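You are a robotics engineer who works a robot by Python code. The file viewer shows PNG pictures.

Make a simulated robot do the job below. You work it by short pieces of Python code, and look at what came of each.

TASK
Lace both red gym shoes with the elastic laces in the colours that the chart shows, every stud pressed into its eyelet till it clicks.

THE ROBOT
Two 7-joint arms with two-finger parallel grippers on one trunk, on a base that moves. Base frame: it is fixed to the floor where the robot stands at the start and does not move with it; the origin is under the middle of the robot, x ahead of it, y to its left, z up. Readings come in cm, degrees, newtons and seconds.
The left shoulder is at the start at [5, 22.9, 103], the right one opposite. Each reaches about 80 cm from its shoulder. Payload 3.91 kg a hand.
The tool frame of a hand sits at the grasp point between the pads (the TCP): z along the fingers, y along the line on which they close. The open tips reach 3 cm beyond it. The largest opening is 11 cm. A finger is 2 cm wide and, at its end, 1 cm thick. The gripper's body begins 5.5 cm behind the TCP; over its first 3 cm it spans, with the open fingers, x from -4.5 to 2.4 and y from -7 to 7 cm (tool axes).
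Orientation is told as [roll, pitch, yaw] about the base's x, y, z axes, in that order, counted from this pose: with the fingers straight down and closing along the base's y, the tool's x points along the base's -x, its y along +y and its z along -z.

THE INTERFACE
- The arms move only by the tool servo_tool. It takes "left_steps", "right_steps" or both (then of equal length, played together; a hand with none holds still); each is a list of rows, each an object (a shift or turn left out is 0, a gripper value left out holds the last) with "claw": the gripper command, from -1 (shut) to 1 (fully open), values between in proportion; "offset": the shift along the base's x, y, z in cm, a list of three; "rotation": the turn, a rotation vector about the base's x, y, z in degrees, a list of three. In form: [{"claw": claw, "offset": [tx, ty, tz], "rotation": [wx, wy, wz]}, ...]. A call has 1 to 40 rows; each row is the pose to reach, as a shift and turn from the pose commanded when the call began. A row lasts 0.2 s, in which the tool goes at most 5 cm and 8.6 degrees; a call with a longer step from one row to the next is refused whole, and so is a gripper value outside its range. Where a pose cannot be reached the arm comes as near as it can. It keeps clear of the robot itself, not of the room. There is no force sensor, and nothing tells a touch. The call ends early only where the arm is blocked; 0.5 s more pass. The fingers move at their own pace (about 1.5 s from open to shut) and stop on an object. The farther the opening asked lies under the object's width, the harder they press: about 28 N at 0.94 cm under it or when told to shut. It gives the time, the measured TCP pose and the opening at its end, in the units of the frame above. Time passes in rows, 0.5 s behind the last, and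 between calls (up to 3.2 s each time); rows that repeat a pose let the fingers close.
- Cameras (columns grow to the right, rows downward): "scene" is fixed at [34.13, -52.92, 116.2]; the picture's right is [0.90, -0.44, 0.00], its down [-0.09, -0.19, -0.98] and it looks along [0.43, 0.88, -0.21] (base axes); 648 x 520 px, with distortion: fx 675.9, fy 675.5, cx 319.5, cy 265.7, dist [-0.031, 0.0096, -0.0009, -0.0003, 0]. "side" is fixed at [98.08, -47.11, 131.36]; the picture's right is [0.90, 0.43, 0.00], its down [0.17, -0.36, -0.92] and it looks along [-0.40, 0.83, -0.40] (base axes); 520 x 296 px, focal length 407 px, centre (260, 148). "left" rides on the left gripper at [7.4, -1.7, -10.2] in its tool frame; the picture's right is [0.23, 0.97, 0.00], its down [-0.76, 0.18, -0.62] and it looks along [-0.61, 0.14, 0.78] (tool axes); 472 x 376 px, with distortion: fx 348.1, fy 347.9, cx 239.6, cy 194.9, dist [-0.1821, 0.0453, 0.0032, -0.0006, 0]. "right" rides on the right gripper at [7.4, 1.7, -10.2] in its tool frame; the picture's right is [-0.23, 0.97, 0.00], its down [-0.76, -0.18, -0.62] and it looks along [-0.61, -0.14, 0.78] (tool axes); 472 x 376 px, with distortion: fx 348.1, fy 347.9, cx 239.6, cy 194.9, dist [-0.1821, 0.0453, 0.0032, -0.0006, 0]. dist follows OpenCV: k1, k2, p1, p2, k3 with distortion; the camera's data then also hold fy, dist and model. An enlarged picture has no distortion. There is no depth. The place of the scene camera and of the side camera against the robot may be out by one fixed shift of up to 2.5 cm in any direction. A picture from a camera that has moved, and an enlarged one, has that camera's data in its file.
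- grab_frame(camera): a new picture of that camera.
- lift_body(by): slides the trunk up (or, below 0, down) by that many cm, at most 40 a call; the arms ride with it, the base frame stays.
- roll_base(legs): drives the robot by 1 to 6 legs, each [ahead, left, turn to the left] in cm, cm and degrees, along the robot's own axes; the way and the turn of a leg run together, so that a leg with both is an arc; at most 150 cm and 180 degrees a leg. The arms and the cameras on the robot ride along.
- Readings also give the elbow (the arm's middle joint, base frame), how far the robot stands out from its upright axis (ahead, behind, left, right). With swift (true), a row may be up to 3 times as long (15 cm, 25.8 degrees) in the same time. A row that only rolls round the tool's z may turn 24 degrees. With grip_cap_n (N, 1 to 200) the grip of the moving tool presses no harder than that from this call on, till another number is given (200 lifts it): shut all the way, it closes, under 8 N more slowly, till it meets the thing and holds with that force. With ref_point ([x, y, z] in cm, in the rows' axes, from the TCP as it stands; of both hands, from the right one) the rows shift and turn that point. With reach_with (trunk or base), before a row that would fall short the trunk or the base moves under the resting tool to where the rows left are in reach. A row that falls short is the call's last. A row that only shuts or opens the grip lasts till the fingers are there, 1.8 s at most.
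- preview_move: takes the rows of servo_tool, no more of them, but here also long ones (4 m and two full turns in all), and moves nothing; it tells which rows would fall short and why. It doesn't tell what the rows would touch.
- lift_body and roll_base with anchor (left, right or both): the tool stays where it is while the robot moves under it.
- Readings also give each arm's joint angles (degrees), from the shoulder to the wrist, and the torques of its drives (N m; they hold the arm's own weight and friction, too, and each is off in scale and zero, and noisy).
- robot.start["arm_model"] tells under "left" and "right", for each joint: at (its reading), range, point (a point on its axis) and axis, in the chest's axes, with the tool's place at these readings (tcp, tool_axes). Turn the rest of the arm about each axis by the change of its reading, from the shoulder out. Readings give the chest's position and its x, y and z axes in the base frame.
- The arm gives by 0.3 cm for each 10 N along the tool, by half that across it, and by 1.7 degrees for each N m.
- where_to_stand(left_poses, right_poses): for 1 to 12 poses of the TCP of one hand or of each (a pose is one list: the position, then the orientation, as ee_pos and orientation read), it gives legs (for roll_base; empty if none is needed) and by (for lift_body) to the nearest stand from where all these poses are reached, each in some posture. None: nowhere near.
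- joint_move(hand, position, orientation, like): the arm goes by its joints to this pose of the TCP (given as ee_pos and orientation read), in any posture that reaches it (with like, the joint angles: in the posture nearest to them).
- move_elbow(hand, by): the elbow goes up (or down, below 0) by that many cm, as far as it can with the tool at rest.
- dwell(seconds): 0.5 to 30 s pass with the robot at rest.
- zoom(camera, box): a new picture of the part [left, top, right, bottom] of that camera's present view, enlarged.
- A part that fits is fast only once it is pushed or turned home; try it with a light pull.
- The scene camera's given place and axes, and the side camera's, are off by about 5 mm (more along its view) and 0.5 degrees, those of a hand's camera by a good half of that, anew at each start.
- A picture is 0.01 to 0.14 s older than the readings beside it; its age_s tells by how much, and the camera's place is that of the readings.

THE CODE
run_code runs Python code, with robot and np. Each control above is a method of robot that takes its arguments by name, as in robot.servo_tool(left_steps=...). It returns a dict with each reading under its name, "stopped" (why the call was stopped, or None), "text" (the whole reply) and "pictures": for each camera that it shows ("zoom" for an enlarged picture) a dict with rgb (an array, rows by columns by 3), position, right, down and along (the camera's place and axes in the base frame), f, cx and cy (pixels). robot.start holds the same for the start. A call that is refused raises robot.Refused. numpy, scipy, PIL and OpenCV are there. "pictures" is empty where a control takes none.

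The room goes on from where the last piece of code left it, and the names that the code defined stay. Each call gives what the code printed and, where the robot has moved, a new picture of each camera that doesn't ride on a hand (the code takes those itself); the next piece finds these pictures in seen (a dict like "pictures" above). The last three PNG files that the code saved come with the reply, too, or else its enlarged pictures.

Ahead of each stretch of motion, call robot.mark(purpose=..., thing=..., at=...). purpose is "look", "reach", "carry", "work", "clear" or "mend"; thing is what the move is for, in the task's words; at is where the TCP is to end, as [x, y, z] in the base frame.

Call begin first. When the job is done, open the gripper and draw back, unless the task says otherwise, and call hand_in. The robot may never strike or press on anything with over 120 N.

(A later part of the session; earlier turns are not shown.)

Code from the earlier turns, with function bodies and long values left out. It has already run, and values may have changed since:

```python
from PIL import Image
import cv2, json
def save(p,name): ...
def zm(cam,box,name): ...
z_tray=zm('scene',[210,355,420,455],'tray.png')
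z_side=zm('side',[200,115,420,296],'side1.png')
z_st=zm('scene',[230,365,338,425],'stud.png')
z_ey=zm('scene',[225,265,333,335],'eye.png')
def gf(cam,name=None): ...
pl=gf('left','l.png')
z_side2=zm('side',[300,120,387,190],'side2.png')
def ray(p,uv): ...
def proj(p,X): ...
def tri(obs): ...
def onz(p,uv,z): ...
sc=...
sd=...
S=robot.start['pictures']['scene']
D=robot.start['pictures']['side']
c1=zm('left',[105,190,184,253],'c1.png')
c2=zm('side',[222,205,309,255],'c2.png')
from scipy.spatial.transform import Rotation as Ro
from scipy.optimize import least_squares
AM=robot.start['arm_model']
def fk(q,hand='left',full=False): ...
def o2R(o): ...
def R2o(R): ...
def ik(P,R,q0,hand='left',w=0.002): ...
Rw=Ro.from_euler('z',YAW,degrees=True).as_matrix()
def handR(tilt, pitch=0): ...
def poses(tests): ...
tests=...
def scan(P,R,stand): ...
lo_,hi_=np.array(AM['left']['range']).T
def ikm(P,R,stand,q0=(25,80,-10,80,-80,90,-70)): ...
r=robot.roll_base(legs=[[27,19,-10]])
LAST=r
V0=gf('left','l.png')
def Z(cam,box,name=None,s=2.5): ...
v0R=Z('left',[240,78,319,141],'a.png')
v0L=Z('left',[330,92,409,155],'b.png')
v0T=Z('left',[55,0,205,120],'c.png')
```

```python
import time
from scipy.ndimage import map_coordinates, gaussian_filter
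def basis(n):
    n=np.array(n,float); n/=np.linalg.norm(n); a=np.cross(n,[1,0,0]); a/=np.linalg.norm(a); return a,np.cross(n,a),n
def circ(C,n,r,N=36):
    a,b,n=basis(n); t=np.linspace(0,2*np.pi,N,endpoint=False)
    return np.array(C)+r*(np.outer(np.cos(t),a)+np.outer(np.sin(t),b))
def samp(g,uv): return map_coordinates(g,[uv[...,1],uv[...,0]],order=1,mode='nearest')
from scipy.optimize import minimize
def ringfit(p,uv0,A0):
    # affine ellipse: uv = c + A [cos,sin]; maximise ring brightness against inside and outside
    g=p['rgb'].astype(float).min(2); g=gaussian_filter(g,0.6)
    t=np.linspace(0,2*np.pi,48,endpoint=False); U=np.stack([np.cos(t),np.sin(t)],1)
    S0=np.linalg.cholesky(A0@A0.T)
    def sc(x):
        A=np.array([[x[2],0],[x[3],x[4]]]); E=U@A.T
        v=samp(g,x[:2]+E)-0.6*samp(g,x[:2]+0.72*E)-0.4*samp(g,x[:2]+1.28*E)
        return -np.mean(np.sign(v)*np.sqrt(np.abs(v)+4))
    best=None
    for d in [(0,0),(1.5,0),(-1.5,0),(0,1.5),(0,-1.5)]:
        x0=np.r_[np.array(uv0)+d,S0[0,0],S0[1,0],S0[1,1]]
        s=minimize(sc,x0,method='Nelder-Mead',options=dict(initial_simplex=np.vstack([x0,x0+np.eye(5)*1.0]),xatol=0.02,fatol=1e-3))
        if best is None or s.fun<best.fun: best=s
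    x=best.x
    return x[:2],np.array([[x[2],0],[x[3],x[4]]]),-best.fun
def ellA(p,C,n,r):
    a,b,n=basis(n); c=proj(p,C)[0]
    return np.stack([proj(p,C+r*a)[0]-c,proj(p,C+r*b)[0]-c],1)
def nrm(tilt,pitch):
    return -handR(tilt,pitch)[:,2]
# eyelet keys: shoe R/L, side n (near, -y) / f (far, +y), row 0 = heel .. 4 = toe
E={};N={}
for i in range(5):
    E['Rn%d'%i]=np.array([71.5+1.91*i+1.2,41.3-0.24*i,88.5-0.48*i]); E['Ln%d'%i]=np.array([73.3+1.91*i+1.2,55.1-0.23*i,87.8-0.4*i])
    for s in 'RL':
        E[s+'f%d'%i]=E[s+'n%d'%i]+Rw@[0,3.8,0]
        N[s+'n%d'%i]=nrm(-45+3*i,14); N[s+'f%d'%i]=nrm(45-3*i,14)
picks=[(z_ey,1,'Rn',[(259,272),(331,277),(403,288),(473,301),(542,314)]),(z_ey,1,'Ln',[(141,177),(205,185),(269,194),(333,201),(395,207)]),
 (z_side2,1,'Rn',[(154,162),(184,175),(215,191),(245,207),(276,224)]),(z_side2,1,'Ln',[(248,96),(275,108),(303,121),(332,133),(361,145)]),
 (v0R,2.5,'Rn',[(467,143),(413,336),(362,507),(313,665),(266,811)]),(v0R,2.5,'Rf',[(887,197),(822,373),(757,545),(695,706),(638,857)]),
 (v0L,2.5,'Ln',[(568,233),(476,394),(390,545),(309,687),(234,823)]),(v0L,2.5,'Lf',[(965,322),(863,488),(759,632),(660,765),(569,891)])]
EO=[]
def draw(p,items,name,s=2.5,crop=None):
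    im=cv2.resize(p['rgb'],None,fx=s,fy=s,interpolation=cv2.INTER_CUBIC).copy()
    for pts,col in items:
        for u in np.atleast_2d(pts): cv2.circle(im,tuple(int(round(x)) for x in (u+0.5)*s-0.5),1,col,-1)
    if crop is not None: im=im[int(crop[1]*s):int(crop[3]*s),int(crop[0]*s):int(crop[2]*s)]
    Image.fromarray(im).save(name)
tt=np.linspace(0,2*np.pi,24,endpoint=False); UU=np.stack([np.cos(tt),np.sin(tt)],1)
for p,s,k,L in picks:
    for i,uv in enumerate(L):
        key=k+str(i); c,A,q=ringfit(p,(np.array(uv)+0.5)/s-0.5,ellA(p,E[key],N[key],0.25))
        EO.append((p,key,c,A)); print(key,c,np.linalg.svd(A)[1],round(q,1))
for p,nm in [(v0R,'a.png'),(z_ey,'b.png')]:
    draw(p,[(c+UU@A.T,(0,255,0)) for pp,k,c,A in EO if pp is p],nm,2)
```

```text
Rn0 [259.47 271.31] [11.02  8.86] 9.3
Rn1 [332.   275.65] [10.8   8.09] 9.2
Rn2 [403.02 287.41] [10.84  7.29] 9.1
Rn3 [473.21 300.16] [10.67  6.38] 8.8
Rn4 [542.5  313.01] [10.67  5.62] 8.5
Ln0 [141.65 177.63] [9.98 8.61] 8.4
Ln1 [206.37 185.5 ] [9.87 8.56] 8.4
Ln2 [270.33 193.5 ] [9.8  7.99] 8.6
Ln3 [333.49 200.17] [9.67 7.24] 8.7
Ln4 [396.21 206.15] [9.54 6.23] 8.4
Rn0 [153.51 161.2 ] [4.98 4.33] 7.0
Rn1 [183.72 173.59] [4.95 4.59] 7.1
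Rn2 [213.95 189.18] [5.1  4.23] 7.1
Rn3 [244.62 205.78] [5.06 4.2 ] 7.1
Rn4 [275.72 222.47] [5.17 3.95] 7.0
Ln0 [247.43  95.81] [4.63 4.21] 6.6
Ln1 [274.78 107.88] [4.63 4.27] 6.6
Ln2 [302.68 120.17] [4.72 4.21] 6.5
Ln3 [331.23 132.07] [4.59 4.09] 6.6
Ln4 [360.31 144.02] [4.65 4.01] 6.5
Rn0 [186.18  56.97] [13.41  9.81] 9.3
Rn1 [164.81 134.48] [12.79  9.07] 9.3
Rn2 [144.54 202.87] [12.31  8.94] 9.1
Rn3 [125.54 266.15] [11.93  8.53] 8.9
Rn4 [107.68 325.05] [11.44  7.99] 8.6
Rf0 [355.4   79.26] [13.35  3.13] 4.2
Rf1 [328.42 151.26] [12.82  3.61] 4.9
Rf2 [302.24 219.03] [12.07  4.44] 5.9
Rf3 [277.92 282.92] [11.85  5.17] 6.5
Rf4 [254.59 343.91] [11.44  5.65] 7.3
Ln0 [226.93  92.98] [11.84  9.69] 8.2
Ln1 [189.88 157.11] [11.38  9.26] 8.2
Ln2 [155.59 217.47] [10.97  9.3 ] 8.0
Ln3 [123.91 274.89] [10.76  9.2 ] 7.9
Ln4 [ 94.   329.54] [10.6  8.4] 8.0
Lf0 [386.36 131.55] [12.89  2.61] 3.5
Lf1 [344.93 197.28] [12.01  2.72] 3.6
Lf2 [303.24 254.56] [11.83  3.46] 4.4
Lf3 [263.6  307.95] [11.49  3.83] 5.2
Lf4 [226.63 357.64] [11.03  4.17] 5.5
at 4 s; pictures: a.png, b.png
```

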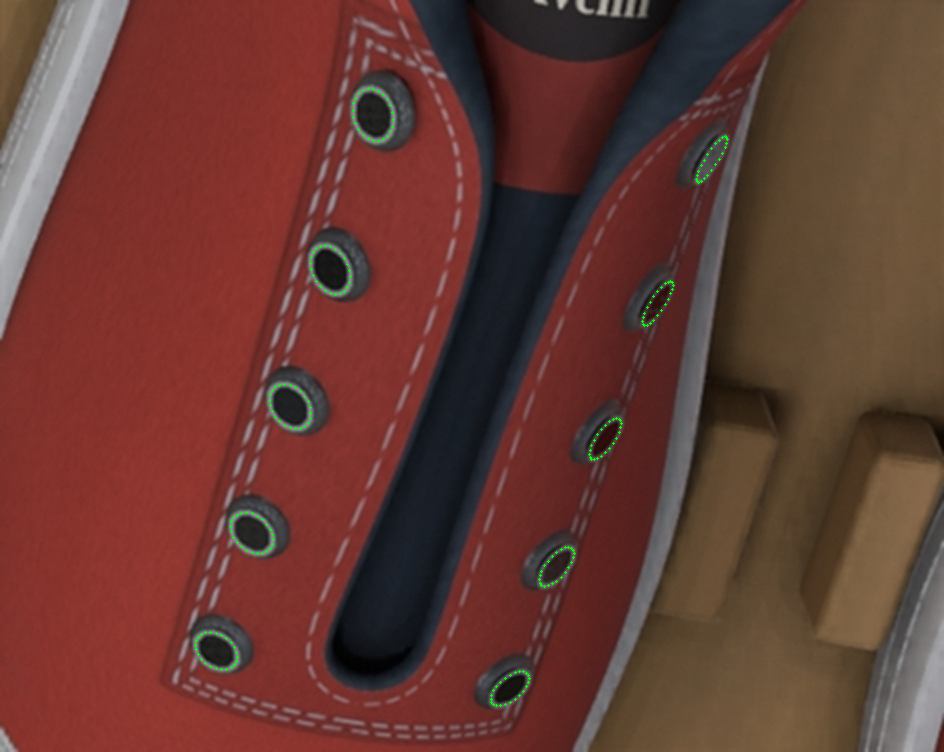

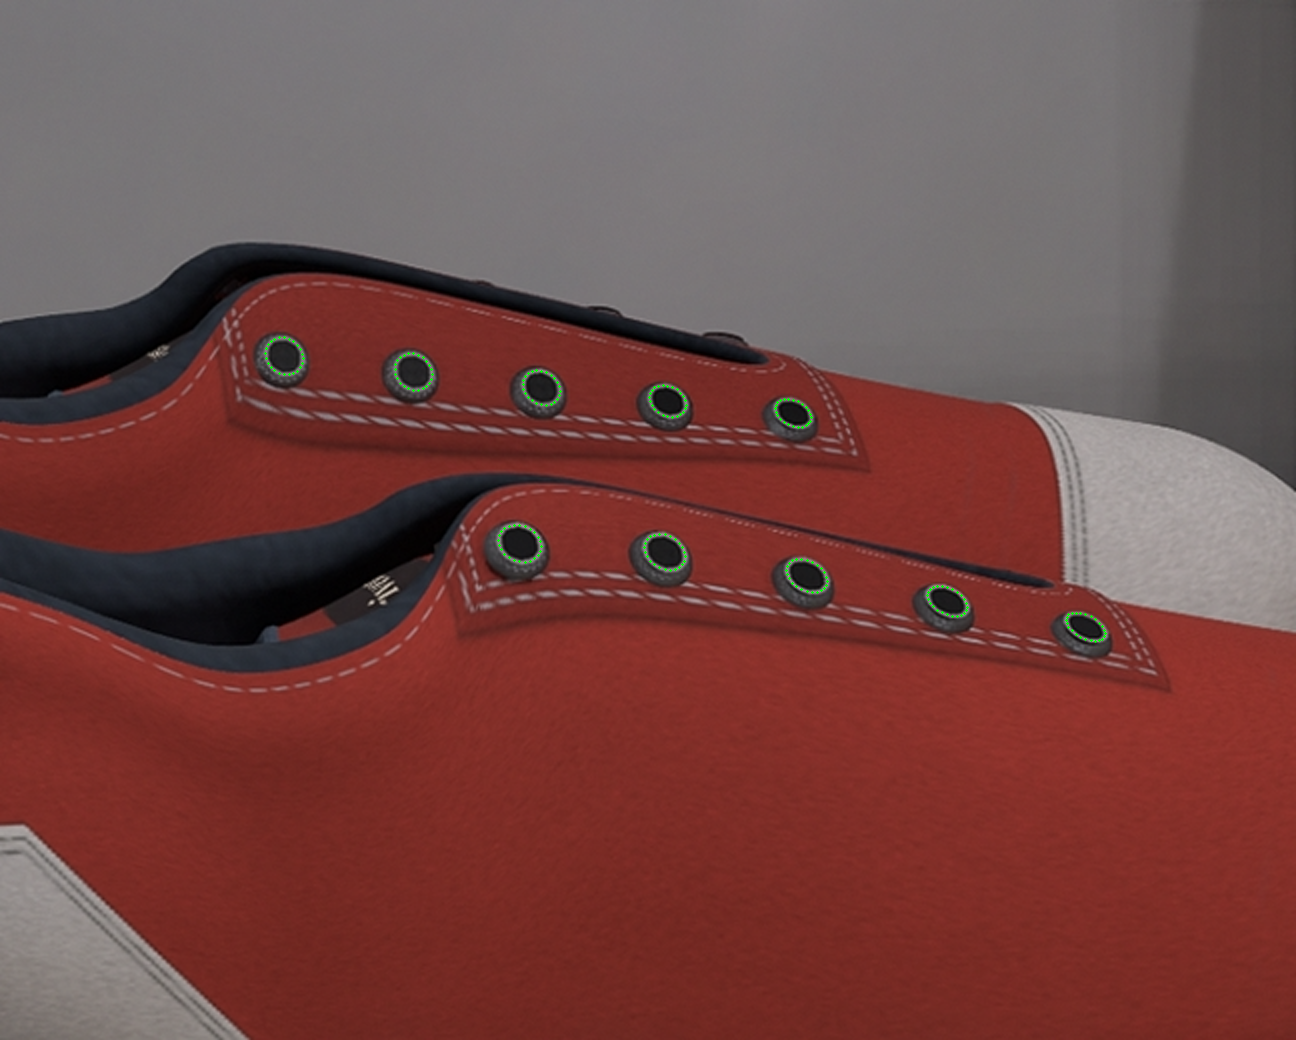

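```python
v0S=Z('left',[205,0,445,195],'a.png')
# --- bundle adjustment
PO=[]  # point observations (pic,key,uv,sigma px)
def camname(p):
    if np.allclose(p['position'],[34.13,-52.92,116.2]): return 'scene'
    if np.allclose(p['position'],[98.08,-47.11,131.36]): return 'side'
    return p.get('cam','left')
CAL={k:np.zeros(6) for k in ('scene','side','left','right')}
def fix(p,cal=None,ex=None):
    d=(CAL if cal is None else cal)[camname(p)]
    if ex is not None: d=d+ex
    M=np.array([p['right'],p['down'],p['along']],float).T
    u,_,vt=np.linalg.svd(M); M=u@vt
    M2=M@Ro.from_rotvec(np.radians(d[3:])).as_matrix()
    q=dict(p); q['position']=np.array(p['position'])+M@d[:3]; q['right'],q['down'],q['along']=M2.T
    return q
for p,key,c,A in EO: PO.append((p,key,c,0.4))
ST={}
names=['t1%d%s'%(i,s) for i in range(5) for s in 'fn']+['t2%df'%i for i in range(5)]
for nme,a_,b_ in zip(names,sc,sd):
    PO.append((z_tray,nme,np.array(a_,float),1.0)); PO.append((z_side,nme,np.array(b_,float),1.0))
for nme,uv in dict(t10n=(762,46),t10f=(991,93),t11n=(760,283),t11f=(975,324),t12n=(757,493),t12f=(961,532),t13n=(755,683),t13f=(948,717),t14n=(752,856),t14f=(937,884),t21n=(246,182),t21f=(476,226),t22n=(272,404),t22f=(488,441),t23n=(294,602),t23f=(498,637),t24n=(315,781)).items():
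    PO.append((v0T,nme,(np.array(uv)+.5)/2.5-.5,0.8))
for nme,uv in dict(t20n=(230,375),t20f=(648,483),t21n=(175,646)).items():
    PO.append((c1,nme,(np.array(uv)+.5)/2.5-.5,1.0))
for nme,uv in dict(t10n=(516,106),t11n=(747,188),t11f=(893,60),t12n=(988,274),t12f=(1129,140),t13n=(1242,365),t20n=(124,425),t20f=(302,280),t21n=(367,523),t21f=(540,371),t22n=(622,625),t22f=(790,466),t23f=(1052,566)).items():
    PO.append((c2,nme,(np.array(uv)+.5)/2.5-.5,0.8))
for nme,uv in dict(t10f=(179,264),t10n=(361,556),t11f=(896,167),t11n=(1109,452)).items():
    PO.append((z_st,nme,(np.array(uv)+.5)/4-.5+[50,170],0.6))
PT={}; VEX={}
def vkey(p): return tuple(np.round(np.r_[p['position'],p['along']],3))
def bundle(verbose=True):
    keys=sorted({k for _,k,_,_ in PO if len({vkey(p) for p,kk,_,_ in PO if kk==k})>=2})
    for k in keys:
        if k not in PT: PT[k]=tri([(fix(p),uv) for p,kk,uv,_ in PO if kk==k])[0]
    cams=['scene','side','left']
    vs=sorted({vkey(p) for p,_,_,_ in PO if camname(p)=='left'})
    groups={}
    for p,k,uv,s in PO:
        if k in keys: groups.setdefault(id(p),[p,[],[],[]]); g=groups[id(p)]; g[1].append(keys.index(k)); g[2].append(uv); g[3].append(s)
    Ms=[np.array([S['right'],S['down'],S['along']]).T,np.array([D['right'],D['down'],D['along']]).T]
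    nv=len(vs)
    def f(x):
        cal={c:x[6*i:6*i+6] for i,c in enumerate(cams)}; sh=x[18:21]; ex=x[21:21+6*nv].reshape(-1,6); P=x[21+6*nv:].reshape(-1,3)
        out=[]
        for p,idx,uv,s in groups.values():
            e=ex[vs.index(vkey(p))] if camname(p)=='left' else None
            out.append(((proj(fix(p,cal,e),P[idx])-np.array(uv))/np.array(s)[:,None]).ravel())
        for i in range(2): out+= [(cal[cams[i]][:3]-Ms[i].T@sh)/np.array([.4,.4,.8]),cal[cams[i]][3:]/0.4]
        out+=[sh/1.5,cal['left'][:3]/0.25,cal['left'][3:]/0.25,(ex/np.array([.05,.05,.05,.06,.06,.06])).ravel()]
        return np.concatenate(out)
    x0=np.r_[np.concatenate([CAL[c] for c in cams]),np.zeros(3),np.concatenate([VEX.get(v,np.zeros(6)) for v in vs]),np.concatenate([PT[k] for k in keys])]
    s=least_squares(f,x0,loss='soft_l1',f_scale=2,x_scale='jac')
    x=s.x
    for i,c in enumerate(cams): CAL[c]=x[6*i:6*i+6].copy()
    for v,e in zip(vs,x[21:21+6*nv].reshape(-1,6)): VEX[v]=e.copy()
    for k,P in zip(keys,x[21+6*nv:].reshape(-1,3)): PT[k]=P.copy()
    sd_=np.sqrt(np.diag(np.linalg.inv(s.jac.T@s.jac)))
    if verbose:
        print('rms',np.sqrt(np.mean(s.fun**2)),'shift',x[18:21]); 
        for i,c in enumerate(cams): print(c,CAL[c],'sd',sd_[6*i:6*i+6])
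        print('view corr',np.array([VEX[v] for v in vs]))
    return keys
keys=bundle()
for k in keys: print(k,PT[k])
```

```text
rms 0.3021361570489098 shift [ 1.32  0.64 -0.37]
scene [0.81 0.1  1.02 0.24 0.21 0.3 ] sd [0.32 0.4  0.36 0.2  0.16 0.19]
side [ 1.66  0.41  0.11 -0.25 -0.21  0.1 ] sd [0.36 0.43 0.34 0.21 0.18 0.19]
left [-0.03 -0.01 -0.02 -0.07 -0.03 -0.04] sd [0.25 0.24 0.24 0.19 0.19 0.15]
view corr [[ 0.    0.    0.   -0.    0.   -0.  ]
 [-0.   -0.   -0.   -0.   -0.01  0.  ]]
Ln0 [74.68 54.45 88.16]
Ln1 [76.57 54.19 87.77]
Ln2 [78.46 53.96 87.37]
Ln3 [80.35 53.72 87.  ]
Ln4 [82.25 53.49 86.65]
Rn0 [72.85 40.99 88.83]
Rn1 [74.76 40.74 88.54]
Rn2 [76.65 40.5  88.05]
Rn3 [78.55 40.26 87.52]
Rn4 [80.44 40.02 86.99]
t10f [64.49 29.05 80.23]
t10n [63.93 24.71 80.26]
t11f [68.65 28.5  80.23]
t11n [68.1  24.18 80.25]
t12f [72.82 27.96 80.2 ]
t12n [72.25 23.63 80.23]
t13f [76.98 27.42 80.19]
t13n [76.43 23.09 80.23]
t14f [81.13 26.88 80.22]
t14n [80.59 22.56 80.28]
t20f [63.2  19.09 80.24]
t20n [62.63 14.77 80.27]
t21f [67.36 18.59 80.22]
t21n [66.82 14.23 80.28]
t22f [71.53 18.05 80.23]
t22n [70.98 13.7  80.29]
t23f [75.71 17.49 80.23]
t24f [79.88 16.96 80.23]
at 4 s; pictures: a.png
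```

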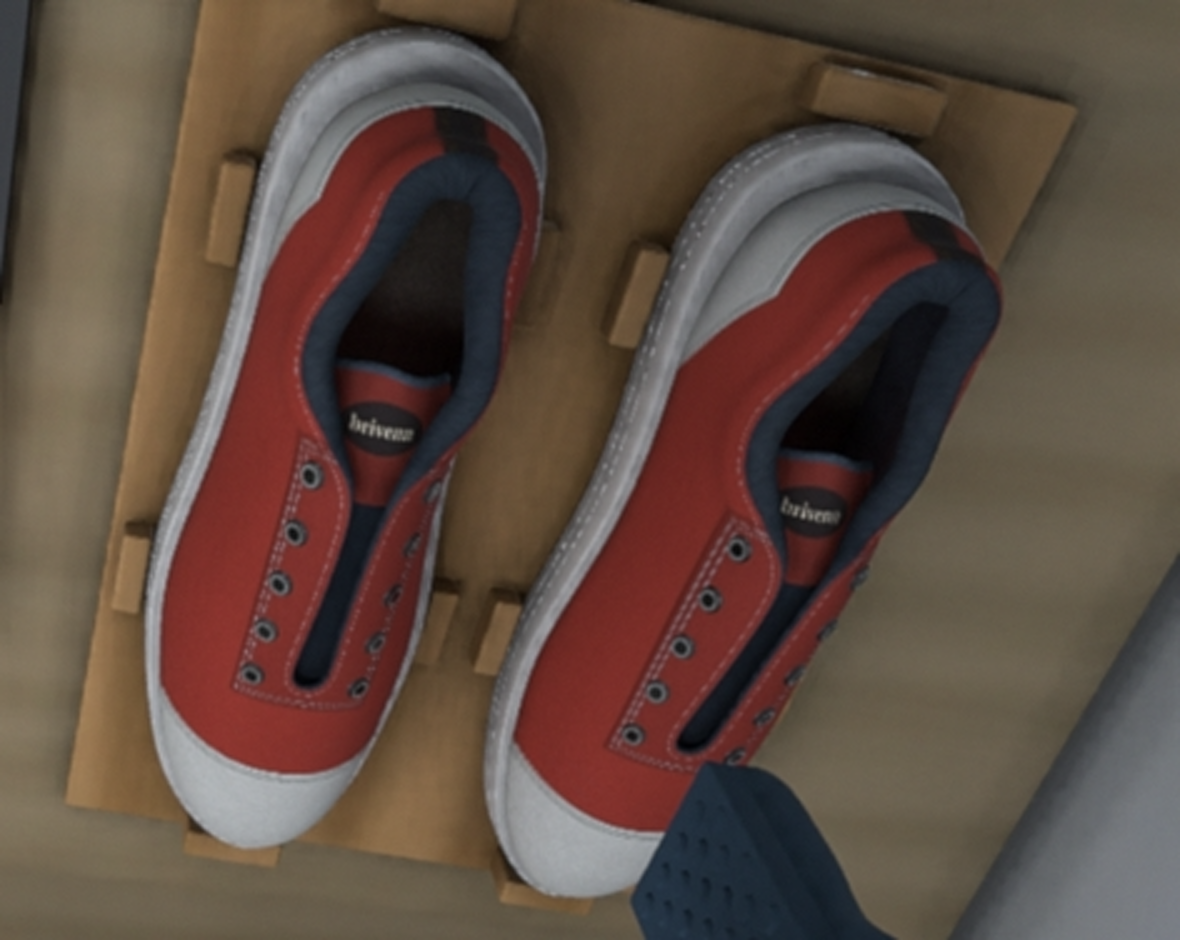

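```python
def fixv(p): return fix(p,None,VEX.get(vkey(p)))
def rect(p,z,x0,x1,y0,y1,s=25):
    xs=np.arange(x1,x0,-1/s); ys=np.arange(y1,y0,-1/s)
    X,Y=np.meshgrid(xs,ys,indexing='ij'); P=np.stack([X,Y,0*X],-1).reshape(-1,3)@Rw.T+[0,0,z]
    uv=proj(fixv(p),P).reshape(*X.shape,2).astype(np.float32)
    return cv2.remap(p['rgb'],uv[...,0],uv[...,1],cv2.INTER_CUBIC)
Image.fromarray(rect(v0S,81,52,90,42,76)).save('a.png')
def fitnormals(r=0.27,show=True):
    for k in sorted(N):
        obs=[(fixv(p),c,A) for p,kk,c,A in EO if kk==k]
        if k in PT: E[k]=PT[k].copy()
        else:
            o={'R':'L','L':'R'}[k[0]]+'n'+k[2]
            E[k]=onz(obs[0][0],obs[0][1],PT[o][2])
        def f(x):
            out=[]
            for p,c,A in obs:
                B=ellA(p,E[k],nrm(x[0],x[1]),x[2]); 
                sq=lambda M:(lambda u,s,v:u@np.diag(s)@u.T)(*np.linalg.svd(M))
                sz=np.linalg.svd(A)[1][0]
                out+=list((sq(B)-sq(A)).ravel()/np.hypot(0.4,0.02*sz))
            return np.r_[out,(x[2]-r)/0.02]
        s=least_squares(f,[40*(1 if k[1]=='f' else -1),12,r]); N[k]=nrm(*s.x[:2]); TP[k]=s.x[:2]
        if show: print(k,E[k],Rw.T@E[k],s.x,round(s.cost,2),len(obs))
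TP={}
fitnormals()
```

```text
Lf0 [75.16 58.3  88.83] [67.15 67.38 88.83] [44.4   7.45  0.28] 0.13 1
Lf1 [77.07 58.04 88.54] [69.07 67.36 88.54] [39.3  14.81  0.27] 0.0 1
Lf2 [78.96 57.77 88.05] [70.98 67.33 88.05] [33.72 14.77  0.28] 0.09 1
Lf3 [80.85 57.5  87.52] [72.89 67.3  87.52] [28.69 16.48  0.28] 0.15 1
Lf4 [82.74 57.23 86.99] [74.8  67.28 86.99] [23.37 17.35  0.28] 0.14 1
Ln0 [74.68 54.45 88.16] [67.16 63.5  88.16] [-54.5   18.19   0.28] 0.36 3
Ln1 [76.57 54.19 87.77] [69.06 63.48 87.77] [-54.29  15.4    0.28] 0.29 3
Ln2 [78.46 53.96 87.37] [70.96 63.49 87.37] [-48.17  12.16   0.28] 0.29 3
Ln3 [80.35 53.72 87.  ] [72.87 63.5  87.  ] [-40.89  11.03   0.28] 0.23 3
Ln4 [82.25 53.49 86.65] [74.79 63.51 86.65] [-33.36  14.15   0.28] 0.29 3
Rf0 [73.4  44.89 88.16] [67.11 53.85 88.16] [55.01 18.02  0.28] 0.09 1
Rf1 [75.28 44.63 87.77] [69.   53.84 87.77] [52.54 14.37  0.28] 0.12 1
Rf2 [77.17 44.36 87.37] [70.91 53.81 87.37] [47.04 10.94  0.27] 0.04 1
Rf3 [79.05 44.09 87.  ] [72.81 53.78 87.  ] [40.81 10.85  0.28] 0.14 1
Rf4 [80.95 43.8  86.65] [74.73 53.73 86.65] [32.07 14.14  0.28] 0.16 1
Rn0 [72.85 40.99 88.83] [67.05 49.91 88.83] [-42.83   8.7    0.28] 0.28 3
Rn1 [74.76 40.74 88.54] [68.98 49.91 88.54] [-39.97  14.71   0.28] 0.3 3
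Rn2 [76.65 40.5  88.05] [70.89 49.91 88.05] [-33.52  15.34   0.28] 0.44 3
Rn3 [78.55 40.26 87.52] [72.8  49.92 87.52] [-27.81  15.96   0.28] 0.32 3
Rn4 [80.44 40.02 86.99] [74.7  49.92 86.99] [-23.66  17.63   0.28] 0.35 3
at 4 s; pictures: a.png
```

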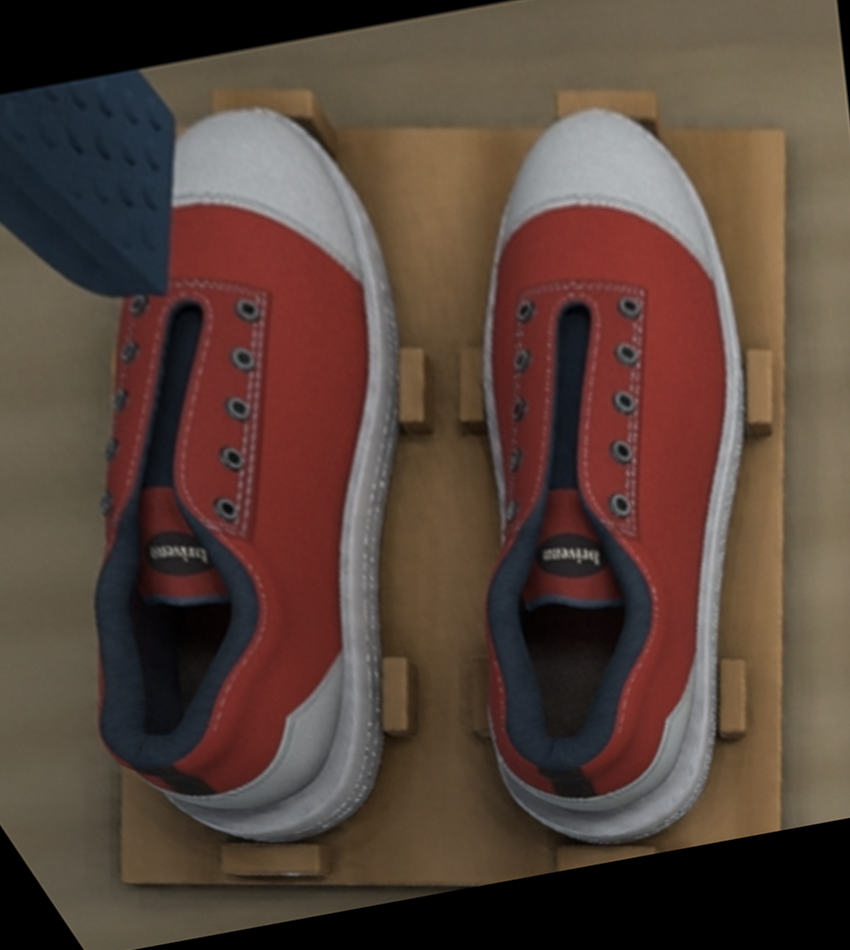

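```python
f1=Z('left',[40,85,140,165],'a.png',2)
f2=Z('left',[330,140,430,220],'b.png',2)
f3=Z('scene',[190,15,340,125],'c.png',2)
```

```text
at 4 s; pictures: a.png, b.png, c.png
```

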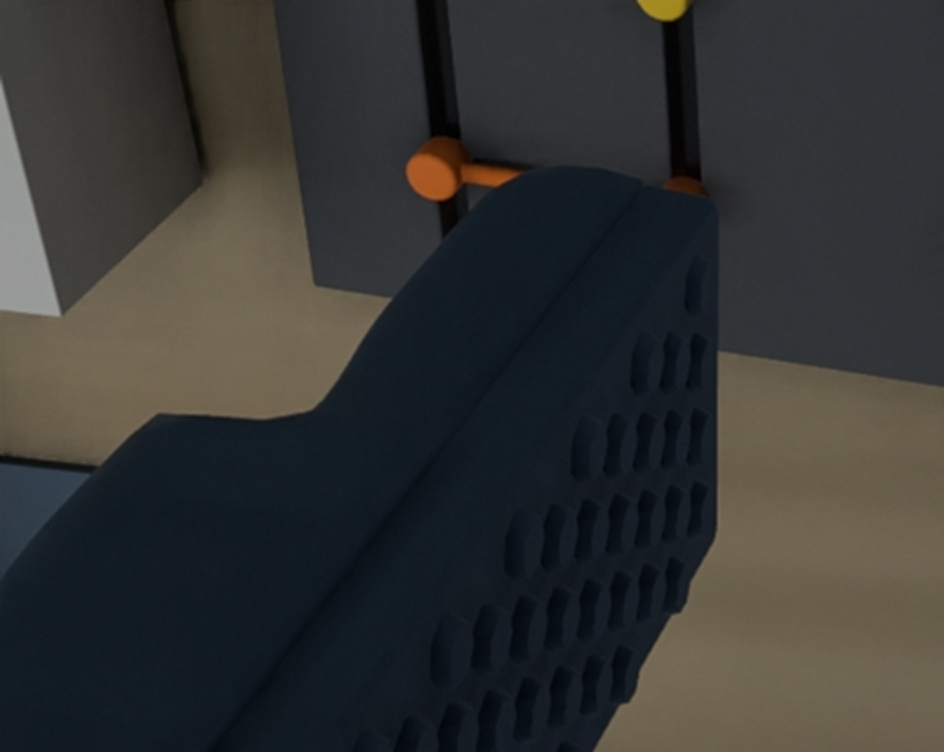

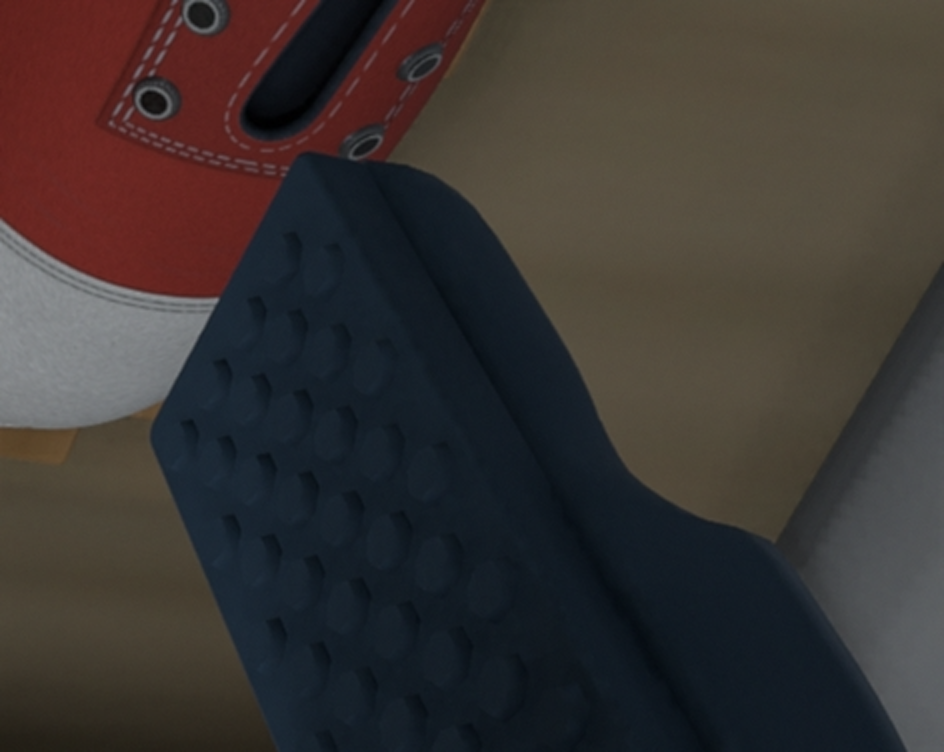

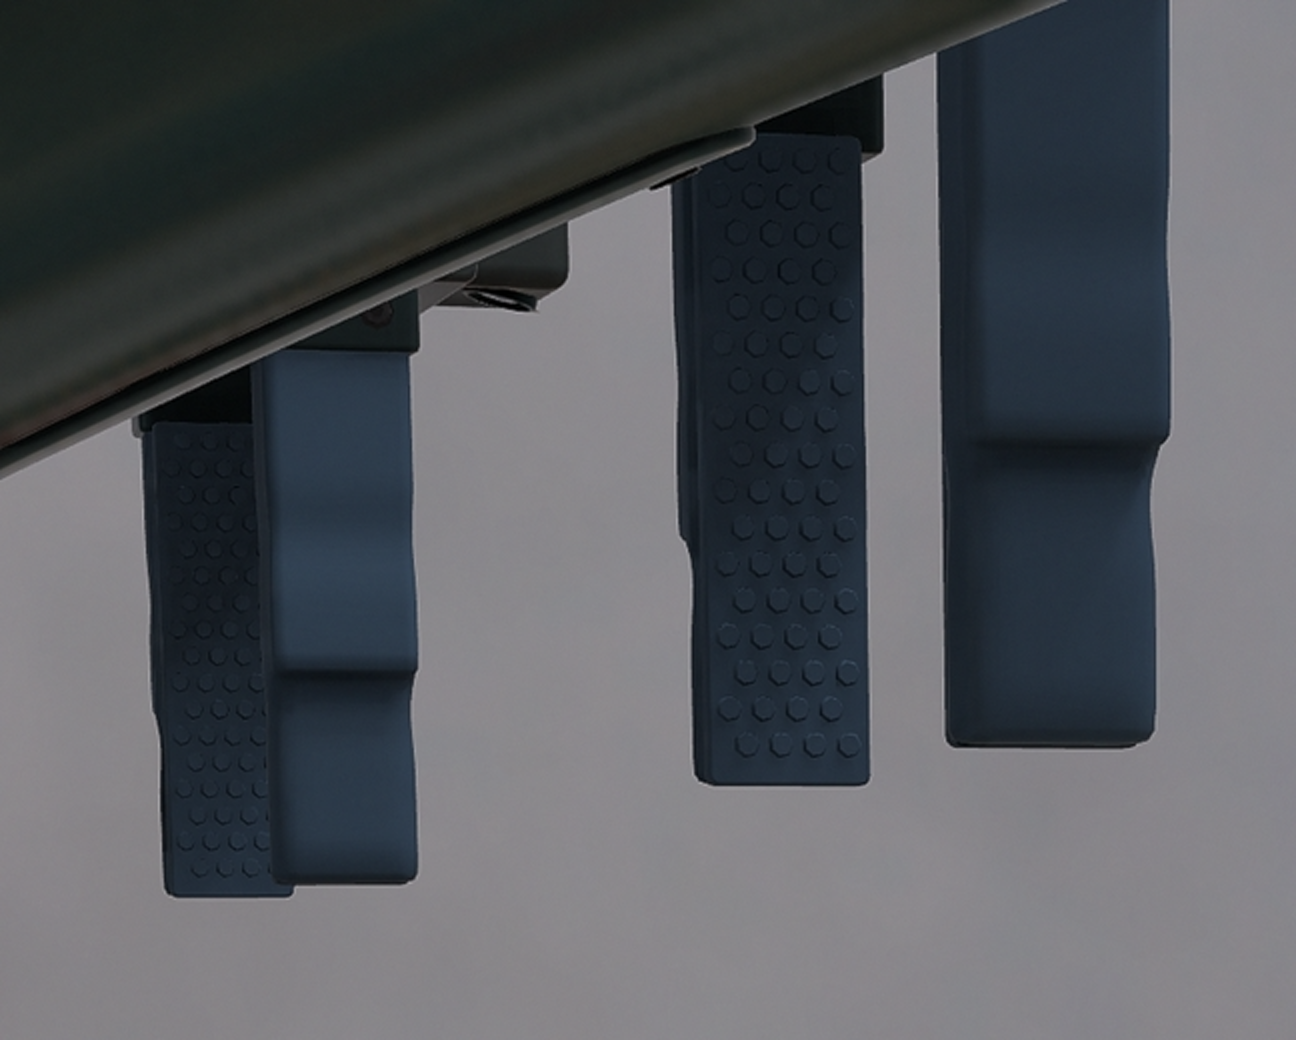

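```python
def TR(r,h='left'): return np.array(r[h+'_ee_pos'],float),o2R(r[h+'_orientation'])
def camintool(p,r):
    P,R=TR(r); M=np.array([p['right'],p['down'],p['along']]).T
    return R.T@(np.array(p['position'])-P),R.T@M
np.set_printoptions(precision=3)
print(camintool(pl,robot.start)); print(camintool(V0,LAST))
np.set_printoptions(precision=2)
print(robot.grab_frame(camera='left').keys())
P,R=TR(LAST)
def ony(p,uv,y,P,R):
    o,d=ray(p,uv); o=R.T@(o-P); d=R.T@d; return o+d*(y-o[1])/d[1]
for p,uv,y in [(f1,(718,200),-5.5),(f1,(716,540),-5.5),(f2,(301,149),5.5),(f2,(148,437),5.5)]:
    print(ony(fix(p),np.array(uv)/2,y,P,R))
Pr,Rr=TR(LAST,'right')
for P_,R_ in [(P,R),(Pr,Rr)]:
    print(proj(fix(f3),[P_+R_@[x,5.5,3] for x in (1,-1)])*2)
```

```text
(array([  7.34,  -1.74, -10.17]), array([[ 0.227, -0.761, -0.607],
       [ 0.974,  0.177,  0.142],
       [-0.001, -0.624,  0.782]]))
(array([  7.311,  -1.495, -10.05 ]), array([[ 0.229, -0.761, -0.607],
       [ 0.973,  0.178,  0.143],
       [-0.001, -0.624,  0.781]]))
dict_keys(['stopped', 'text', 'taken', 'pictures'])
[ 0.18 -5.5   4.13]
[-1.9  -5.5   4.11]
[0.99 5.5  2.58]
[-0.85  5.5   2.56]
[[148.4  874.25]
 [270.69 874.28]]
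[[681.24 778.  ]
 [843.28 778.8 ]]
at 4 s; pictures: none, as the robot has not moved
```

```python
CT_R=(camintool(pl,robot.start)[1]+camintool(V0,LAST)[1])/2
u_,_,v_=np.linalg.svd(CT_R); CT_R=u_@v_
CT_P=np.array([7.37,-1.72,-10.18])
def toolcam(p,cp=None,cr=None):
    q=dict(p); q['position']=CT_P if cp is None else cp; q['right'],q['down'],q['along']=(CT_R if cr is None else cr).T; return q
FO=[(f1,(719,200),(1,-5.5,3)),(f1,(716,540),(-1,-5.5,3)),(f2,(301,149),(1,5.5,3)),(f2,(148,437),(-1,5.5,3))]
def f(x):
    cr=CT_R@Ro.from_rotvec(np.radians(x[3:6])).as_matrix()
    return np.r_[np.concatenate([(proj(toolcam(p,CT_P+x[:3],cr),np.array(X)+[0,np.sign(X[1])*x[6],0])[0]-np.array(uv)/2)/2 for p,uv,X in FO]),x[:3]/0.25,x[3:6]/0.25,x[6]/0.05]
s=least_squares(f,np.zeros(7)); print(s.x,s.fun)
for p,uv,X in FO: print(proj(toolcam(p),X)*2,uv)
```

```text
[ 0.28 -0.1  -0.12 -0.03 -0.05  0.05  0.06] [-0.18 -1.09  0.45  1.07  0.51 -0.84 -0.84  0.97  1.12 -0.41 -0.48 -0.11 -0.19  0.22  1.12]
[[699.62 149.9 ]] (719, 200)
[[700.11 508.73]] (716, 540)
[[303.37 109.28]] (301, 149)
[[141.83 412.27]] (148, 437)
at 4 s; pictures: none, as the robot has not moved
```

```python
from scipy.interpolate import CubicSpline, PchipInterpolator
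CP,CR=TR(LAST); CP=np.array([64.55,36.45,120.4]); CLAW=11.0
LOG=[]
def cl(op): return float(np.clip(op/5.5-1,-1,1))
TIP=np.array([0,0,3.0])
def mkrows(wps,vmax=4.0,wmax=7.0,ease=True,nmin=1):
    # wps: list of (P,R,opening or None); smooth curve of the fingertip through them
    Ps=[CP+CR@TIP]+[w[0]+w[1]@TIP for w in wps]; Rs=[np.zeros(3)]+[Ro.from_matrix(w[1]@CR.T).as_rotvec(degrees=True) for w in wps]
    ops=[CLAW]
    for w in wps: ops.append(ops[-1] if w[2] is None else w[2])
    s=[0]
    for i in range(1,len(Ps)): s.append(s[-1]+max(np.linalg.norm(Ps[i]-Ps[i-1])/vmax,np.linalg.norm(Rs[i]-Rs[i-1])/wmax,0.6 if len(wps)>1 else 1e-3))
    F=PchipInterpolator(s,np.c_[Ps,Rs,ops])
    n=max(nmin,int(np.ceil(s[-1])))
    while True:
        u=np.arange(1,n+1)/n
        if ease and n>=3: u=0.45*u+0.55*(3*u**2-2*u**3)
        V=F(u*s[-1]); rows=[]; ok=True; pp=CP; pr_=np.eye(3)
        for v in V:
            dR=Ro.from_rotvec(v[3:6],degrees=True).as_matrix(); P=v[:3]-dR@CR@TIP
            if np.linalg.norm(P-pp)>min(4.9,vmax*1.25) or np.degrees(Ro.from_matrix(dR@pr_.T).magnitude())>8.4: ok=False
            pp=P; pr_=dR
            rows.append(dict(offset=[round(float(x),3) for x in P-CP],rotation=[round(float(x),3) for x in v[3:6]],claw=round(cl(v[6]),4)))
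        if ok: return rows,ops[-1]
        n+=1
def play(rows,op,right=None,**kw):
    global CP,CR,CLAW,LAST
    if right is not None: kw['right_steps']=right
    r=robot.servo_tool(left_steps=rows,**kw)
    CP=CP+np.array(rows[-1]['offset']); CR=Ro.from_rotvec(rows[-1].get('rotation',[0,0,0]),degrees=True).as_matrix()@CR; CLAW=op; LAST=r
    P,R=TR(r); LOG.append((CP.copy(),CR.copy(),r))
    print('t',r['time'],'rows',len(rows),'stop',r['stopped'],'| read-cmd',P-CP,Ro.from_matrix(R@CR.T).as_rotvec(degrees=True),'open',r['left_opening'],'q',r['left_joint angles'],'elbow',r['left_elbow'])
    if r['stopped']: print(r['text']); raise RuntimeError('stopped')
    return r
def go(wps,**kw):
    mk={k:kw.pop(k) for k in ('vmax','wmax','ease','nmin') if k in kw}
    rows,op=mkrows(wps,**mk); return play(rows,op,**kw)
def pv(wps,**mk):
    rows,op=mkrows(wps,**mk); r=robot.preview_move(left_steps=rows); print(len(rows),r['text']); return r
def mark(purpose,thing,P): robot.mark(purpose=purpose,thing=thing,at=[round(float(v),1) for v in P])
def grasp_pose(T,n,R,L=0.55,gx=0.4): return np.array(T)-L*np.array(n)-R@[gx,0,3.0]
up=np.array([0,0,1.])
Rg=handR(-12,0); Pg=grasp_pose(PT['t14f'],up,Rg)
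wps=[(Pg+2.5*up,Rg,2.2)]
pv(wps)
rows,op=mkrows(wps); n=len(rows); u=np.arange(1,n+1)/n; u=np.minimum(1,u*1.4); u=3*u**2-2*u**3
rr=[dict(offset=[float(-7*a),float(-19*a),0.0]) for a in u]
print(robot.preview_move(left_steps=rows,right_steps=rr)['text'])
```

```text
15 left hand would fall short: row 12, 13, 14, 15 (row 12: joint 1, 2 at its end (1 is at the shoulder); short by 1.8 cm and 4.0 degrees; another posture of the arm reaches the last pose; with reach_with the robot looks for a place from which the rows are in reach)
left hand would fall short: row 12, 13, 14, 15 (row 12: joint 1, 2 at its end (1 is at the shoulder); short by 1.8 cm and 4.0 degrees; another posture of the arm reaches the last pose; with reach_with the robot looks for a place from which the rows are in reach)
at 4 s; pictures: scene, side
```

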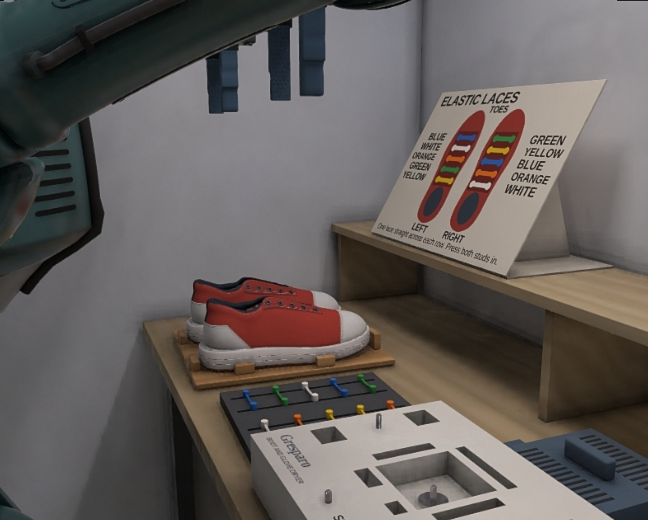

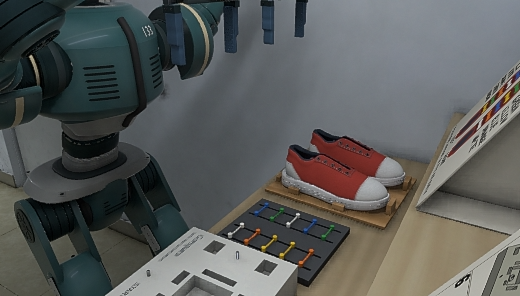

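```python
stand=(28.15,16.2,-10.1,115.05)
Pm=Pg+[-2,0,15]
qg,e,el=ikm(Pm,Rg,stand); print(qg,e,el)
q0=np.array(LAST['left_joint angles']); Rb=Ro.from_euler('z',stand[2],degrees=True).as_matrix(); b=np.array([stand[0],stand[1],stand[3]])
for u in np.linspace(0,1,9):
    p,Rt,pts=fk(q0+(qg-q0)*u,full=True); print(round(u,2),'tcp',Rb@p+b,'wrist',Rb@pts[5]+b,'elbow',Rb@pts[3]+b)
```

```text
[ 108.   34. -113.   95.  -82.   87.  -30.] 0.0 [ 65.  49. 123.]
0.0 tcp [ 64.57  36.44 120.29] wrist [ 64.57  36.45 139.29] elbow [ 45.81  59.63 135.43]
0.12 tcp [ 66.66  44.07 118.94] wrist [ 65.73  47.22 137.66] elbow [ 42.2   64.44 130.3 ]
0.25 tcp [ 68.21  48.55 114.66] wrist [ 67.09  54.79 132.57] elbow [ 41.24  67.39 123.78]
0.38 tcp [ 70.22  48.52 108.98] wrist [ 69.89  57.27 125.85] elbow [ 43.2   68.23 117.4 ]
0.5 tcp [ 72.52  44.32 103.82] wrist [ 73.85  54.27 119.95] elbow [ 47.6   67.   112.69]
0.62 tcp [ 74.31  37.74 100.18] wrist [ 77.53  47.01 116.45] elbow [ 53.36  63.98 110.76]
0.75 tcp [75.32 31.31 97.93] wrist [ 79.48  37.77 115.3 ] elbow [ 59.07  59.61 112.05]
0.88 tcp [76.43 27.27 96.77] wrist [ 79.47  29.07 115.44] elbow [ 63.34  54.43 116.27]
1.0 tcp [79.08 26.84 97.44] wrist [ 78.62  22.87 116.02] elbow [ 65.12  48.93 122.57]
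at 4 s; pictures: none, as the robot has not moved
```

```python
robot.mark(purpose='clear',thing='room over the tray of laces',at=[55.6,-10.3,121.1])
u=np.arange(1,7)/6; u=0.45*u+0.55*(3*u**2-2*u**3)
r=robot.servo_tool(right_steps=[dict(offset=[float(-7*a),float(-19*a),0.0]) for a in u]); print(r['stopped'],r['right_ee_pos'],r['right_elbow'])
mark('reach','green lace',Pg)
r=robot.joint_move(hand='left',position=[float(v) for v in Pm],orientation=[float(v) for v in R2o(Rg)],like=[float(v) for v in qg]); print(r['text'])
LAST=r; CP=Pm.copy(); CR=Rg.copy()
V1=gf('left','l.png')
print(camintool(V1,r))
```

```text
None [55.73, -10.4, 121.18] [39.77, -33.04, 128.6]
time: 11.0
left_ee_pos: [79.19, 26.78, 97.67]
left_orientation: [0.1, -12.0, 82.9]
left_opening: 11.01
left_joint angles: [107.3, 34.1, -111.1, 94.9, -82.5, 88.5, -29.7]
left_joint torques: [13.15, 0.08, 5.73, -1.03, -0.11, 0.1, -0.11]
left_elbow: [65.6, 49.21, 122.03]
right_ee_pos: [55.74, -10.36, 121.21]
right_orientation: [0.0, 0.0, -10.1]
right_opening: 11.01
right_joint angles: [132.4, 52.8, -88.7, 113.2, -50.7, 110.4, -111.9]
right_joint torques: [6.44, -3.51, 4.38, -3.69, 0.21, -0.19, 0.07]
right_elbow: [39.84, -32.85, 129.12]
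trunk travel left (down, up): [-37.0, 13.3]
robot x, y, heading: [28.68, 16.3, -10.2]
stands out: [55.4, 29.5, 45.7, 52.5]
chest position: [28.28, 16.28, 114.7]
chest axes: [[0.9845, -0.1753, 0.0001], [0.1753, 0.9845, -0.0001], [-0.0001, 0.0001, 1.0]]
left {'position': array([ 79.67,  17.2 , 106.17]), 'right': array([-0.99, -0.1 , -0.05]), 'down': array([-0.1 ,  0.63,  0.77]), 'along': array([-0.05,  0.77, -0.64]), 'f': 348.1, 'cx': 239.6, 'cy': 194.9, 'fy': 347.9, 'dist': array([-0.18,  0.05,  0.  , -0.  ,  0.  ]), 'model': 'radial', 'age_s': 0.037}
(array([  7.47,  -1.64, -10.28]), array([[ 0.23, -0.76, -0.61],
       [ 0.97,  0.18,  0.14],
       [ 0.  , -0.62,  0.78]]))
at 11 s; pictures: scene, side, l.png
```

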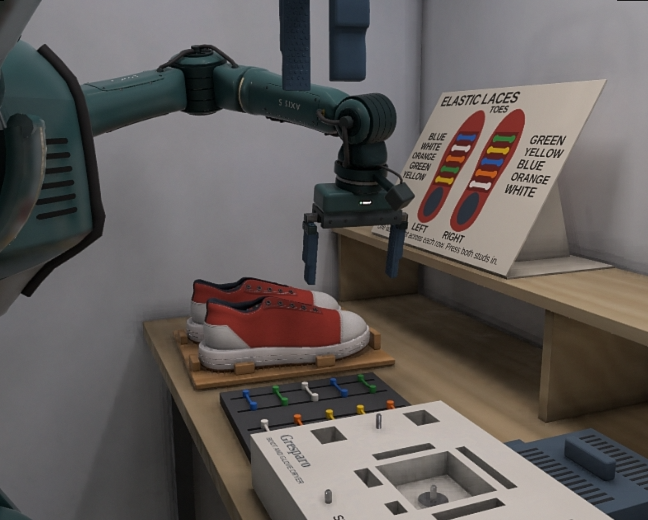

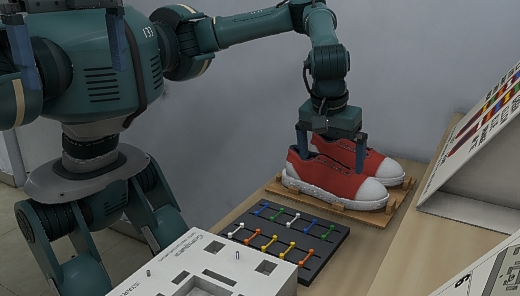

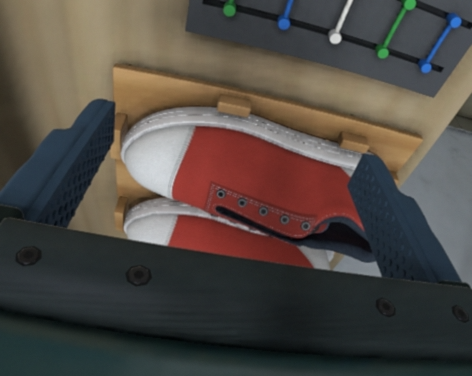

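```python
from scipy.spatial import ConvexHull
SR,SH,SF=0.45,0.80,0.08
def studpts(T,n,r=None,h=None):
    r=SR if r is None else r; h=SH if h is None else h
    n=np.array(n)/np.linalg.norm(n); out=[]
    for a in (0,30,60,90):
        rr=r-SF+SF*np.sin(np.radians(a)); d=SF-SF*np.cos(np.radians(a))
        out+= [circ(T-d*n,n,rr,40),circ(T-(h-d)*n,n,rr,40)]
    return np.vstack(out)
def hullpts(uv,K=70):
    H=ConvexHull(uv); V=uv[H.vertices]; V=np.vstack([V,V[:1]]); s=np.r_[0,np.cumsum(np.linalg.norm(np.diff(V,axis=0),axis=1))]
    t=np.linspace(0,s[-1],K,endpoint=False); P=np.stack([np.interp(t,s,V[:,0]),np.interp(t,s,V[:,1])],1)
    d=np.roll(P,-1,0)-np.roll(P,1,0); d/=np.linalg.norm(d,axis=1)[:,None]; Nn=np.stack([d[:,1],-d[:,0]],1)
    if np.mean(np.sum(Nn*(P-P.mean(0)),1))<0: Nn=-Nn
    return P,Nn
def sdist(uv,pts):
    eq=ConvexHull(uv).equations; return (pts@eq[:,:2].T+eq[:,2]).max(1)
def cmask(rgb,col):
    a=gaussian_filter(rgb.astype(float),(0.7,0.7,0)); r,g,b=a[...,0],a[...,1],a[...,2]; s=r+g+b+12
    if col=='green': m=((g-np.maximum(r,b))/s-0.04)/0.14
    elif col=='blue': m=np.minimum(((b-g)/s-0.13)/0.08,(b-35)/25)
    elif col=='yellow': m=np.minimum(((g-b)/s-0.14)/0.12,(g/(r+5)-0.6)/0.15)
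    elif col=='orange': m=np.minimum(((g-b)/s-0.05)/0.08,((r-g)/s-0.13)/0.1)
    else: m=np.minimum((a.min(2)-65)/35,(0.12-(a.max(2)-a.min(2))/s)/0.06)
    return np.clip(m,0,1)
def edges(m,P,Nn,k):
    t=np.arange(-k-3,k+3.01,0.5); pr=samp(m,P[:,None,:]+t[None,:,None]*Nn[:,None,:]); out=[];idx=[]
    for j,v in enumerate(pr):
        c=np.where((v[:-1]>=0.5)&(v[1:]<0.5))[0]; c=[i for i in c if abs(t[i])<=k and v[max(0,i-6):i].mean()>0.6 and v[i+1:i+7].mean()<0.4]
        if c:
            i=min(c,key=lambda i:abs(t[i])); tt_=t[i]+0.5*(v[i]-0.5)/(v[i]-v[i+1]); out.append(P[j]+tt_*Nn[j]); idx.append(j)
    return np.array(out).reshape(-1,2),idx
def studshift(p,T,n,col,k0=None):
    # 2D shift of the projected head
    m=cmask(p['rgb'],col); uv=proj(p,studpts(T,n)); sz=np.ptp(uv[:,0]); d=np.zeros(2); sc_=1.0; c=uv.mean(0)
    for k in ([0.45*sz] if k0 is None else [k0])+[0.3*sz,0.15*sz,0.07*sz+1,0.05*sz+1]:
        e,_=edges(m,*hullpts((uv-c)*sc_+c+d),k)
        s=least_squares(lambda x:sdist((uv-c)*x[2]+c+x[:2],e),np.r_[d,sc_],loss='cauchy',f_scale=max(0.7,k/4)); d=s.x[:2]; sc_=s.x[2]
    return proj(p,T)[0]+d,d,sc_,e,(uv-c)*sc_+c+d
def zat(cam,V,X,half,name=None,s=2):
    c=proj(fixv(V),X).mean(0); W,H=V['rgb'].shape[1],V['rgb'].shape[0]; hw=half; hh=half*H/W
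    c=np.clip(c,[hw,hh],[W-hw,H-hh])
    return Z(cam,[c[0]-hw,c[1]-hh,c[0]+hw,c[1]+hh],name,s)
COL=dict(t10='blue',t11='green',t12='white',t13='blue',t14='green',t20='white',t21='orange',t22='yellow',t23='yellow',t24='orange')
def addrings(p,keys,minq=6.5,add=True,dsp=(0,0)):
    items=[];res=[]
    for k in keys:
        q=fixv(p); c0=proj(q,E[k])[0]+dsp; A0=ellA(q,E[k],N[k],0.28); sz=np.linalg.norm(A0,axis=0).max()
        if not(sz<c0[0]<p['rgb'].shape[1]-sz and sz<c0[1]<p['rgb'].shape[0]-sz): continue
        g=gaussian_filter(p['rgb'].astype(float).min(2),0.8); Eo=UU@A0.T
        gx=np.arange(-2*sz,2*sz+.1,max(1,sz/12)); G=np.stack(np.meshgrid(gx,gx),-1).reshape(-1,1,2)+c0
        v=samp(g,G+Eo)-0.6*samp(g,G+0.72*Eo)-0.4*samp(g,G+1.28*Eo); v=np.mean(np.sign(v)*np.sqrt(np.abs(v)),1)
        c,A,sc_=ringfit(p,G[v.argmax(),0],A0); print(k,'d',c-c0,'ax',np.linalg.svd(A)[1],np.linalg.svd(A0)[1],round(sc_,1))
        if sc_>minq:
            res.append((k,c,A))
            if add: EO.append((p,k,c,A)); PO.append((p,k,c,0.4+0.01*sz))
            items.append((c+UU@A.T,(0,255,0)))
    return items,res
pz=zat('left',V1,[E['Rn0'],E['Rn4']],58)
it,_=addrings(pz,['Rn%d'%i for i in range(5)]); draw(pz,it,'a.png',1.5)
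for k in ['t14f','t13f','t12f','t11f','t10f']:
    pz=zat('left',V1,[PT[k]],40); c,d,s_,e,uv=studshift(fixv(pz),PT[k],up,COL[k[:3]]); print(k,c,d,s_,len(e)); PO.append((pz,k,c,1.0))
    if k in('t14f','t12f'): draw(pz,[(e,(255,0,255)),(hullpts(uv)[0],(255,255,0))],k+'.png',2)
```

```text
Rn0 d [20.11 16.54] ax [13.44 12.71] [13.26 12.89] 8.1
Rn1 d [20.77 17.01] ax [13.49 13.16] [13.34 12.98] 7.4
Rn2 d [21.11 17.49] ax [13.23 12.92] [13.27 12.65] 7.8
Rn3 d [21.6  18.13] ax [13.2  12.37] [13.21 12.18] 8.6
Rn4 d [21.94 18.52] ax [13.16 11.68] [13.2  11.67] 9.1
t14f [-582.65  143.06] [-817.44  113.6 ] 25.6496737230781 2
t13f [256.31 150.31] [27.12 37.74] 1.013572163791511 64
t12f [248.24 233.64] [22.65 34.89] 1.0107919726312373 64
t11f [244.55 228.81] [19.16 30.77] 1.0337240583021665 58
t10f [238.54 226.7 ] [15.85 27.94] 1.018368753389189 63
at 11 s; pictures: a.png, t14f.png, t12f.png
```

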